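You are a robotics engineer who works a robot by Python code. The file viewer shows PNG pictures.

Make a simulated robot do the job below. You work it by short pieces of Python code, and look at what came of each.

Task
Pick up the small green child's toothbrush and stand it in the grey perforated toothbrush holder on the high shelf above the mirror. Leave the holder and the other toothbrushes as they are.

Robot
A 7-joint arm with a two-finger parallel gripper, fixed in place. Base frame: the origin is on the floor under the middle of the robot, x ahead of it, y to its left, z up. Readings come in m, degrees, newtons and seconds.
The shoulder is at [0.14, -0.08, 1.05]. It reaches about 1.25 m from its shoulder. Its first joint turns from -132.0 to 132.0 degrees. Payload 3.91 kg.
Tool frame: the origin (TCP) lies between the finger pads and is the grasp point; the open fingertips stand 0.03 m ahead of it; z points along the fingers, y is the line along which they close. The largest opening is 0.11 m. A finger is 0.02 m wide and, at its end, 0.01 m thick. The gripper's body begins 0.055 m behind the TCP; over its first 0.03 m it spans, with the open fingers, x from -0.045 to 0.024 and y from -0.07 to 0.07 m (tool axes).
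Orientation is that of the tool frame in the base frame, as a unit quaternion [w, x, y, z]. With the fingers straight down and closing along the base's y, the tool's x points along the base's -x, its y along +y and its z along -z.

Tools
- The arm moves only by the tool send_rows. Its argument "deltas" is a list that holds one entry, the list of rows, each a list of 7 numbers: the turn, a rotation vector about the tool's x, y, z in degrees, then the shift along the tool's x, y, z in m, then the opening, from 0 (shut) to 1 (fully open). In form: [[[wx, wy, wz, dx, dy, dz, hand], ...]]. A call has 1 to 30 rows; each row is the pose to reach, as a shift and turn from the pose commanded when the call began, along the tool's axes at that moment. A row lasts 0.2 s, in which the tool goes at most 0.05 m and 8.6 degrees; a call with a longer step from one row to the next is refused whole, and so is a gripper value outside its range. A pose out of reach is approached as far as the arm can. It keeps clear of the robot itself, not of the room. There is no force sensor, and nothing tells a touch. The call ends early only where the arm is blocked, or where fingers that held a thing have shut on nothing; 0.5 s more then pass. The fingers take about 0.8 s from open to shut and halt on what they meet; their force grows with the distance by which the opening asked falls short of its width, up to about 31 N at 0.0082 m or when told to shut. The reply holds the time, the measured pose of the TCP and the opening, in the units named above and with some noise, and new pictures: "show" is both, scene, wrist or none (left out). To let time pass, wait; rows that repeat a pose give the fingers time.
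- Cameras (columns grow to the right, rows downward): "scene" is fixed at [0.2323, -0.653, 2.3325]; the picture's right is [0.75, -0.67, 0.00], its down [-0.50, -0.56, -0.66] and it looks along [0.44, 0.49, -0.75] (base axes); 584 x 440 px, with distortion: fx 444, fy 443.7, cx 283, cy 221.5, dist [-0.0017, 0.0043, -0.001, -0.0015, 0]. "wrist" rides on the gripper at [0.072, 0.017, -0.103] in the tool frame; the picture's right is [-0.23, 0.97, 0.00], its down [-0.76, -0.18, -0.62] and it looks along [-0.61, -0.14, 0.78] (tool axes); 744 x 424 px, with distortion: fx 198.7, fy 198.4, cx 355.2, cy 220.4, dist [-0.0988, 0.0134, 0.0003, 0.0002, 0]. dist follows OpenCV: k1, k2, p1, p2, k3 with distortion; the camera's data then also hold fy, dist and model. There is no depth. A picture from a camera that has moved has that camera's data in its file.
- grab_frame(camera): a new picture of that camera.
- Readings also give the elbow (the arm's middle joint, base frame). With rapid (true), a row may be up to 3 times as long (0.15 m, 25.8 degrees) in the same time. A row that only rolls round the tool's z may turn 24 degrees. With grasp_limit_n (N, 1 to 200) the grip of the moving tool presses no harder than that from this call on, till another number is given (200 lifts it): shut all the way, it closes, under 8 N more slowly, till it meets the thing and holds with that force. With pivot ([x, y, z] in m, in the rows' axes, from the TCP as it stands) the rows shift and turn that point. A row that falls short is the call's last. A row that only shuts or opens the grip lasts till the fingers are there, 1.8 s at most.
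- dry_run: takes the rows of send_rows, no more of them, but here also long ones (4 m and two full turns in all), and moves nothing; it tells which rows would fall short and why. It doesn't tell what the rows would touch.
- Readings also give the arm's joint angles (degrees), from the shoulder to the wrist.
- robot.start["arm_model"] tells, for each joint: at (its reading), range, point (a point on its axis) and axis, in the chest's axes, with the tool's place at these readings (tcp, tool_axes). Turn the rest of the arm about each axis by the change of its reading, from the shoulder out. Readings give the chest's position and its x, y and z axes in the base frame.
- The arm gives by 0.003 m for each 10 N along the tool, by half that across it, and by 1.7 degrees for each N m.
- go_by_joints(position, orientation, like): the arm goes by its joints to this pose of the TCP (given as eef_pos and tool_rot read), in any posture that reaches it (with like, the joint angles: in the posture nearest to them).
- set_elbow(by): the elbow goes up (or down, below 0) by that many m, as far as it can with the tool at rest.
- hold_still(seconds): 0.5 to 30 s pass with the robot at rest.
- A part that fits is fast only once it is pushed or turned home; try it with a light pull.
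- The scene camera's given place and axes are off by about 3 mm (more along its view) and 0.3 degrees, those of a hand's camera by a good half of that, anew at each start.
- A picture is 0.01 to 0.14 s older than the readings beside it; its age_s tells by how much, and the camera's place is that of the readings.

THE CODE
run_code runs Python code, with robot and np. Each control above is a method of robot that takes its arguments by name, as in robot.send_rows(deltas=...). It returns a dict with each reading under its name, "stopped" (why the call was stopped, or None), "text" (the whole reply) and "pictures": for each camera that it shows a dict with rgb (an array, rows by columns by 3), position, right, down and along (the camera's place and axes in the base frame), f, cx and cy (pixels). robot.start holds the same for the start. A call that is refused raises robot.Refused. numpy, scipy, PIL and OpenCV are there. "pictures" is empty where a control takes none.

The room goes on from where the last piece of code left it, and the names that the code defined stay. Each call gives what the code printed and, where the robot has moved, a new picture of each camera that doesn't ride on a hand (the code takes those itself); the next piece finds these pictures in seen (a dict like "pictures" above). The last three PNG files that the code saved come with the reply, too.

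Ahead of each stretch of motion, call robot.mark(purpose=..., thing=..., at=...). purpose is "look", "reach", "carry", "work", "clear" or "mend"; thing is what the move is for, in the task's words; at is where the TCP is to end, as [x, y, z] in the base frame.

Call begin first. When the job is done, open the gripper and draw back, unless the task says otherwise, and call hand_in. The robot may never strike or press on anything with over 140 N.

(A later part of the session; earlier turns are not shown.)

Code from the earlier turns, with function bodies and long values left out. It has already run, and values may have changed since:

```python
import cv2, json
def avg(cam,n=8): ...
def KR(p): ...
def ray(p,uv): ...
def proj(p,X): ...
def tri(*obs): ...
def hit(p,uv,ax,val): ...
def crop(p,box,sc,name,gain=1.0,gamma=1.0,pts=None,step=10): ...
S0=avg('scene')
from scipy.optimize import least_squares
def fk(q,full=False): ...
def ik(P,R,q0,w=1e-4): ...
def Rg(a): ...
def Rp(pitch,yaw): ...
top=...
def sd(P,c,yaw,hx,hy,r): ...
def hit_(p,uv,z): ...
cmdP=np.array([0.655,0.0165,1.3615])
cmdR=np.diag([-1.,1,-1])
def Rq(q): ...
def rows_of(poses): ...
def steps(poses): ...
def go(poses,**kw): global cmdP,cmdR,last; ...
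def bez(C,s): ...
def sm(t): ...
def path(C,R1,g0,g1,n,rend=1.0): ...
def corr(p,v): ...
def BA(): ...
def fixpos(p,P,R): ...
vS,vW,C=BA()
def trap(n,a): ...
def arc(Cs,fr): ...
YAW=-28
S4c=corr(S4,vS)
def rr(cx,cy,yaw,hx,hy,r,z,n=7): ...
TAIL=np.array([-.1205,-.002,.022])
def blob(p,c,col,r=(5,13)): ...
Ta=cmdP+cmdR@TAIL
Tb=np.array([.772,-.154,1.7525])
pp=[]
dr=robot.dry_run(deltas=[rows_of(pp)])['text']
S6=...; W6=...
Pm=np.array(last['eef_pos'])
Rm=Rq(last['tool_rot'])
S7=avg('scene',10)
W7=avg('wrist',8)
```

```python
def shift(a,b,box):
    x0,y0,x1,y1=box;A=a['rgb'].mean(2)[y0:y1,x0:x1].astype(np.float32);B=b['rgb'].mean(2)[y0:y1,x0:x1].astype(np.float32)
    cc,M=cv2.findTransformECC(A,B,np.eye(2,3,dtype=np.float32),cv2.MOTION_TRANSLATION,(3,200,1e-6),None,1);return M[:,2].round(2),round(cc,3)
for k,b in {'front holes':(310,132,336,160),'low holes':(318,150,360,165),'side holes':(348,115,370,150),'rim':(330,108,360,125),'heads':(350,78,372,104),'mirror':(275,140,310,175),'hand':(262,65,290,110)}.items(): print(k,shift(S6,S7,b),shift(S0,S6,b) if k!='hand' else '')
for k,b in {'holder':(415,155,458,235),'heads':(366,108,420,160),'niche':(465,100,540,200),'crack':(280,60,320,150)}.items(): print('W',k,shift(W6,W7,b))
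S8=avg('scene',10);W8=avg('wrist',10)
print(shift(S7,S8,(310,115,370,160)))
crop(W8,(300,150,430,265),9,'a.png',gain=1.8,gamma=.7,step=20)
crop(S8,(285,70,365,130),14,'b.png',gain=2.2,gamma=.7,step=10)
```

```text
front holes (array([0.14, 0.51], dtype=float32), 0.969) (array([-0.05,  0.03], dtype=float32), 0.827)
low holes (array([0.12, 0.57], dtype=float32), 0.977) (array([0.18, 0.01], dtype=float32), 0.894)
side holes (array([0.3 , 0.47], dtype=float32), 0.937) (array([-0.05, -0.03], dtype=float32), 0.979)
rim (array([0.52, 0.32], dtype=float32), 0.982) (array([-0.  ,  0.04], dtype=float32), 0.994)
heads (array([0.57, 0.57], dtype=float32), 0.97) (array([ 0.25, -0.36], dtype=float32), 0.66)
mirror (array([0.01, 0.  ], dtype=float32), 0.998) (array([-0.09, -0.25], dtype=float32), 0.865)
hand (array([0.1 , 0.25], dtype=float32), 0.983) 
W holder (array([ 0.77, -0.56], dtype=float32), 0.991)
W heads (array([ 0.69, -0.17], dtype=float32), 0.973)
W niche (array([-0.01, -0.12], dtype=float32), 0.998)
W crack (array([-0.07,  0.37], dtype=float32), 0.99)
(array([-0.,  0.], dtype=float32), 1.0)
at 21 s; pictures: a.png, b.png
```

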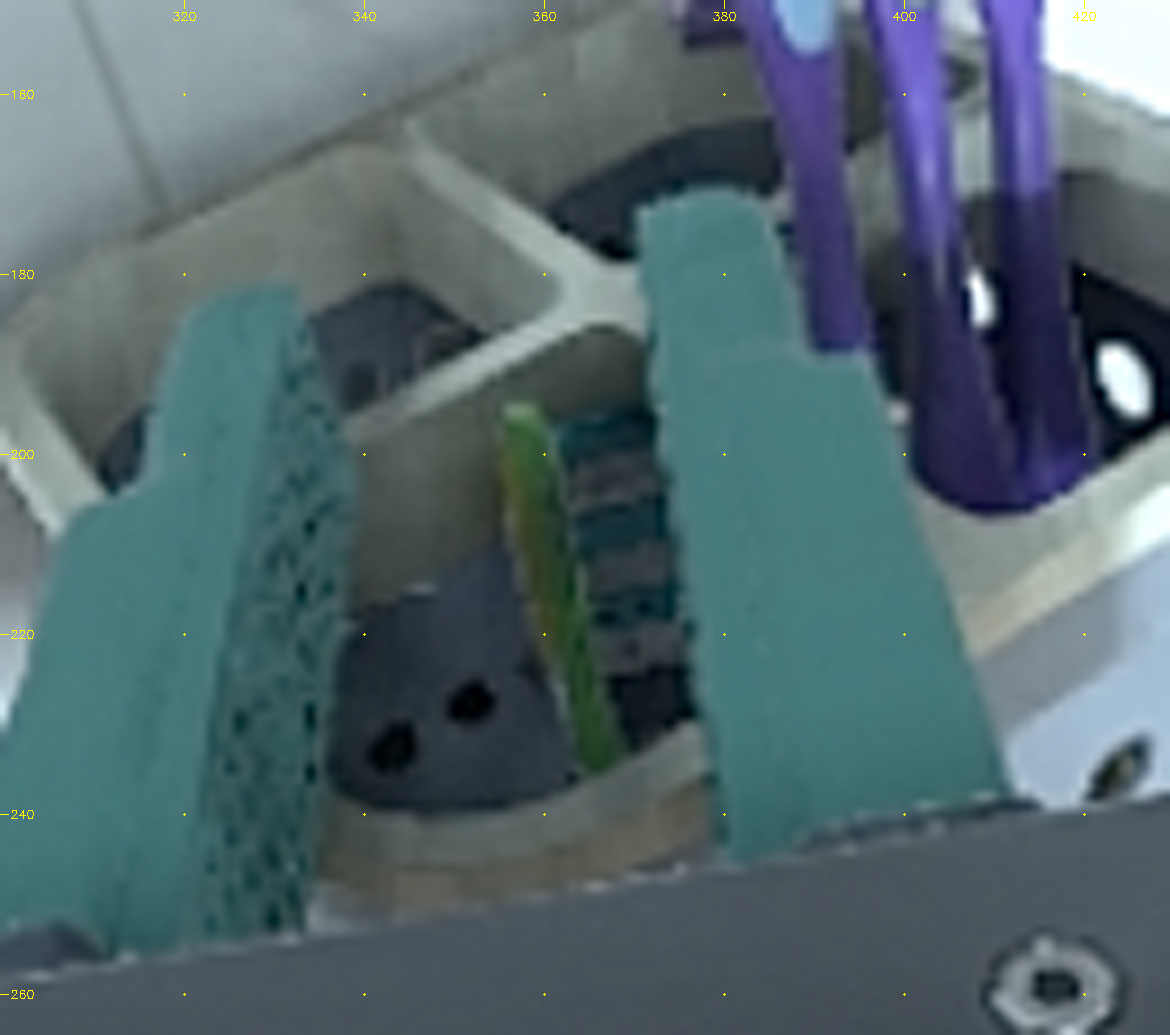

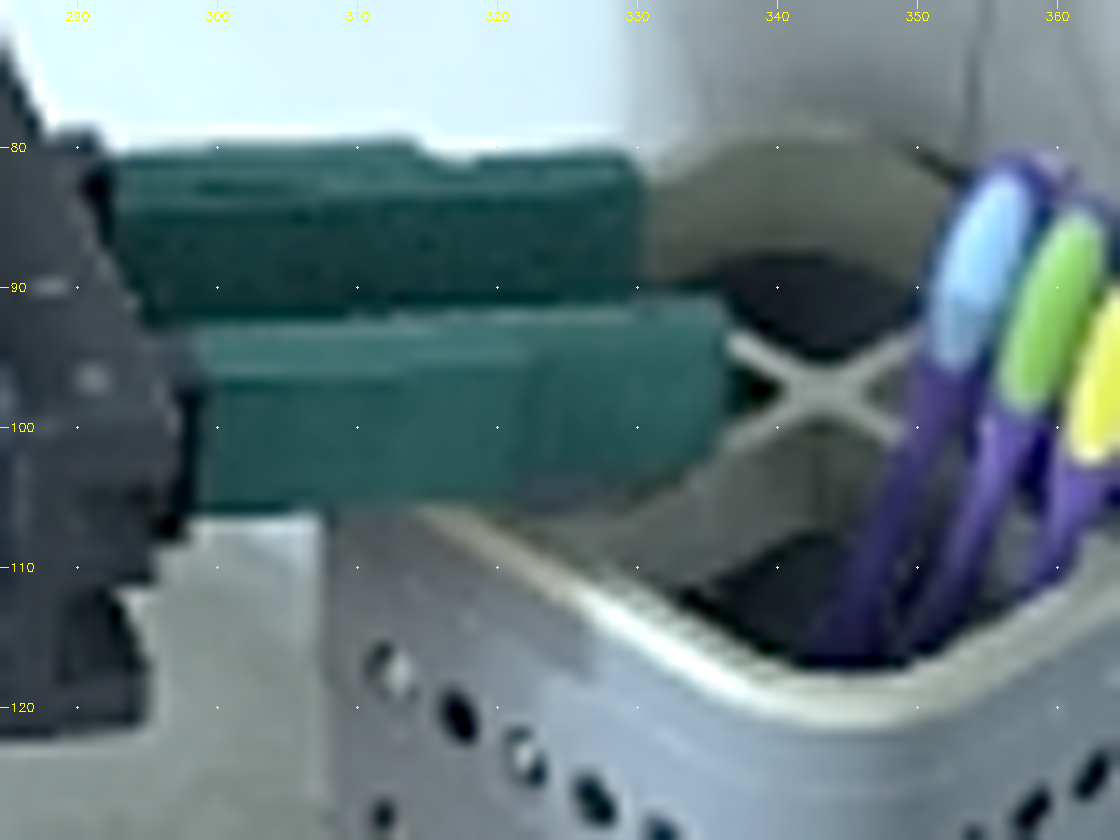

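```python
P0=cmdP.copy();R0=cmdR.copy();back=-np.array([np.cos(np.radians(YAW)),np.sin(np.radians(YAW)),0]);left=-R0[:,1];up=np.array([0,0,1.])
prof=[(0,.0012,.002,.25),(0,.002,.008,.25),(.001,.002,.018,.25),(.009,.002,.029,.25),(.027,.002,.037,.27),(.053,.002,.042,.42),(.083,.002,.044,.62),(.110,.002,.045,.82),(.128,.002,.045,1),(.135,.002,.045,1)]
pp=[(P0+b*back+l*left+u*up,R0,g) for b,l,u,g in prof]
dr=robot.dry_run(deltas=[rows_of(pp)])['text'];print(dr)
if 'every row is in reach' in dr:
    robot.mark(purpose='clear',thing="small green child's toothbrush",at=pp[-1][0].tolist())
    go(pp);L9=last
    S9=avg('scene',12);W9=avg('wrist',12)
    crop(W9,(295,140,415,255),9,'a.png',gain=1.4,gamma=.8,step=20)
    crop(S9,(295,65,400,180),10,'b.png',gain=1.8,gamma=.85,step=10)
    for k,b in {'front holes':(310,132,336,160),'side holes':(348,115,370,150),'rim':(330,108,360,125)}.items(): print(k,shift(S0,S9,b))
    print(blob(S9,(363.8,95.3),'y'),blob(S9,(359,91.5),'g'))
```

```text
every row is in reach
clock: 23.1
eef_pos: [0.6429, -0.086, 1.921]
tool_rot: [0.164, 0.714, -0.178, 0.656]
finger_gap: 0.1096
joint angles: [2.4, -7.9, 13.4, 59.0, -47.7, 57.3, -143.1]
elbow: [0.1087, -0.0678, 1.5906]
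joints allow a turn about the tool's z of: [320.0, -30.0]
chest position: [0.1392, -0.001, 1.0497]
chest axes: [[1.0, 0.0, 0.0], [0.0, 1.0, 0.0], [0.0, 0.0, 1.0]]
front holes (array([0.09, 0.56], dtype=float32), 0.833)
side holes (array([0.24, 0.45], dtype=float32), 0.928)
rim (array([0.51, 0.36], dtype=float32), 0.976)
(np.float64(364.24644133325523), np.float64(95.77874758362135)) (np.float64(359.6764747318212), np.float64(91.8748566023306))
at 23 s; pictures: scene, a.png, b.png
```

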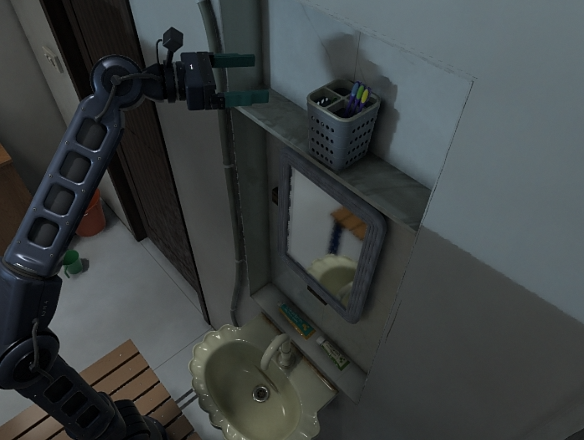

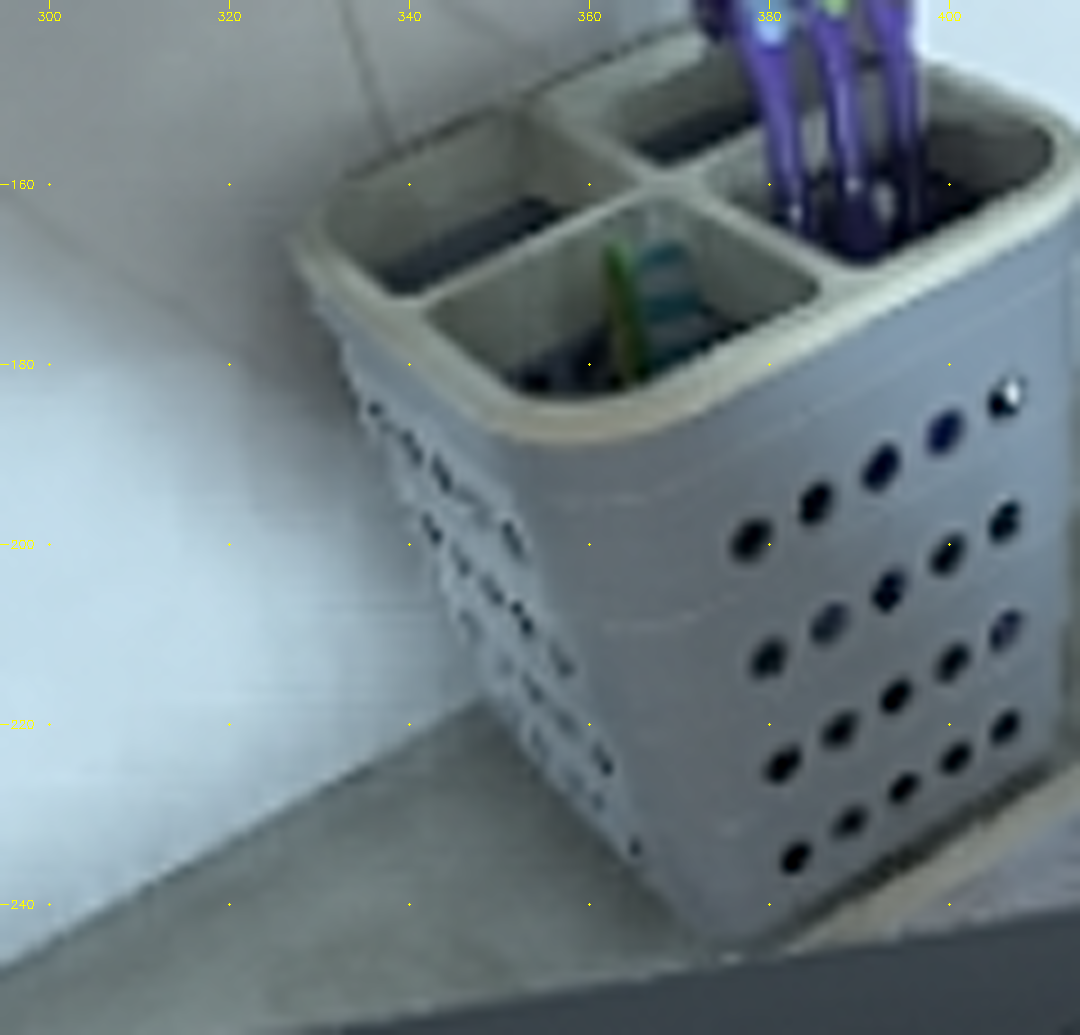

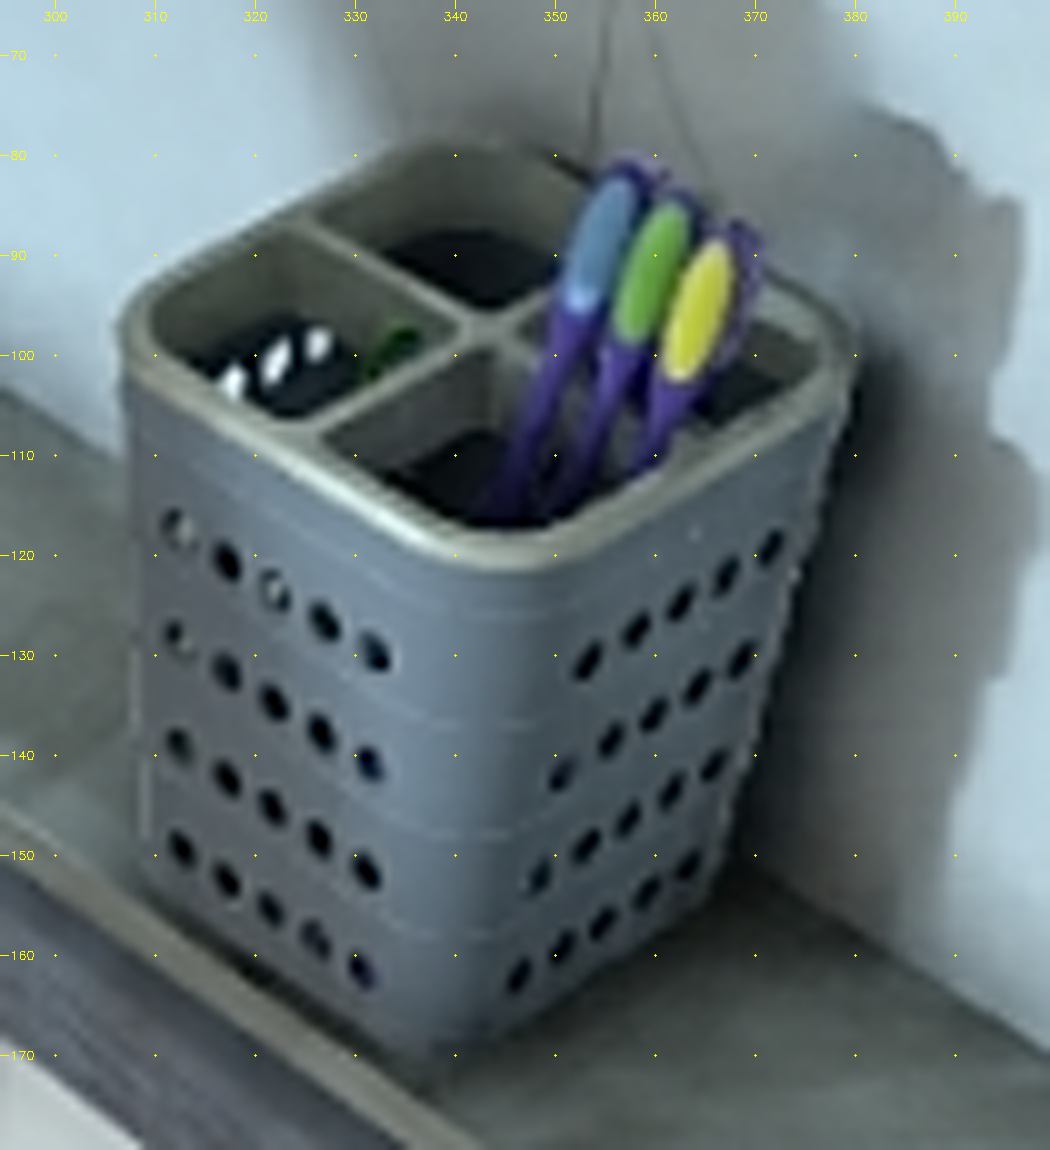

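```python
X,e=tri((corr(S9,vS),(335,97.7)),(corr(W9,vW),(362.7,166.7)));print('head tip now',X,e)
print('same point in the picture right after release',proj(corr(W8,vW),X),'seen at (357.5,194.5)')
print('lean about',np.degrees(np.arcsin(np.linalg.norm(X[:2]-Tb[:2])/.131)).round(0))
import time; time.sleep(2)
W10=avg('wrist',8);print(shift(W9,W10,(355,162,378,184)))
```

```text
head tip now [ 0.795  -0.1689  1.8543] [0.0012, 0.0012]
same point in the picture right after release [[357.95724112 197.07893743]] seen at (357.5,194.5)
lean about 12.0
(array([-0., -0.], dtype=float32), 1.0)
at 23 s; pictures: none, as the robot has not moved
```

Request:
hand_in()

```text
Handed in.
```

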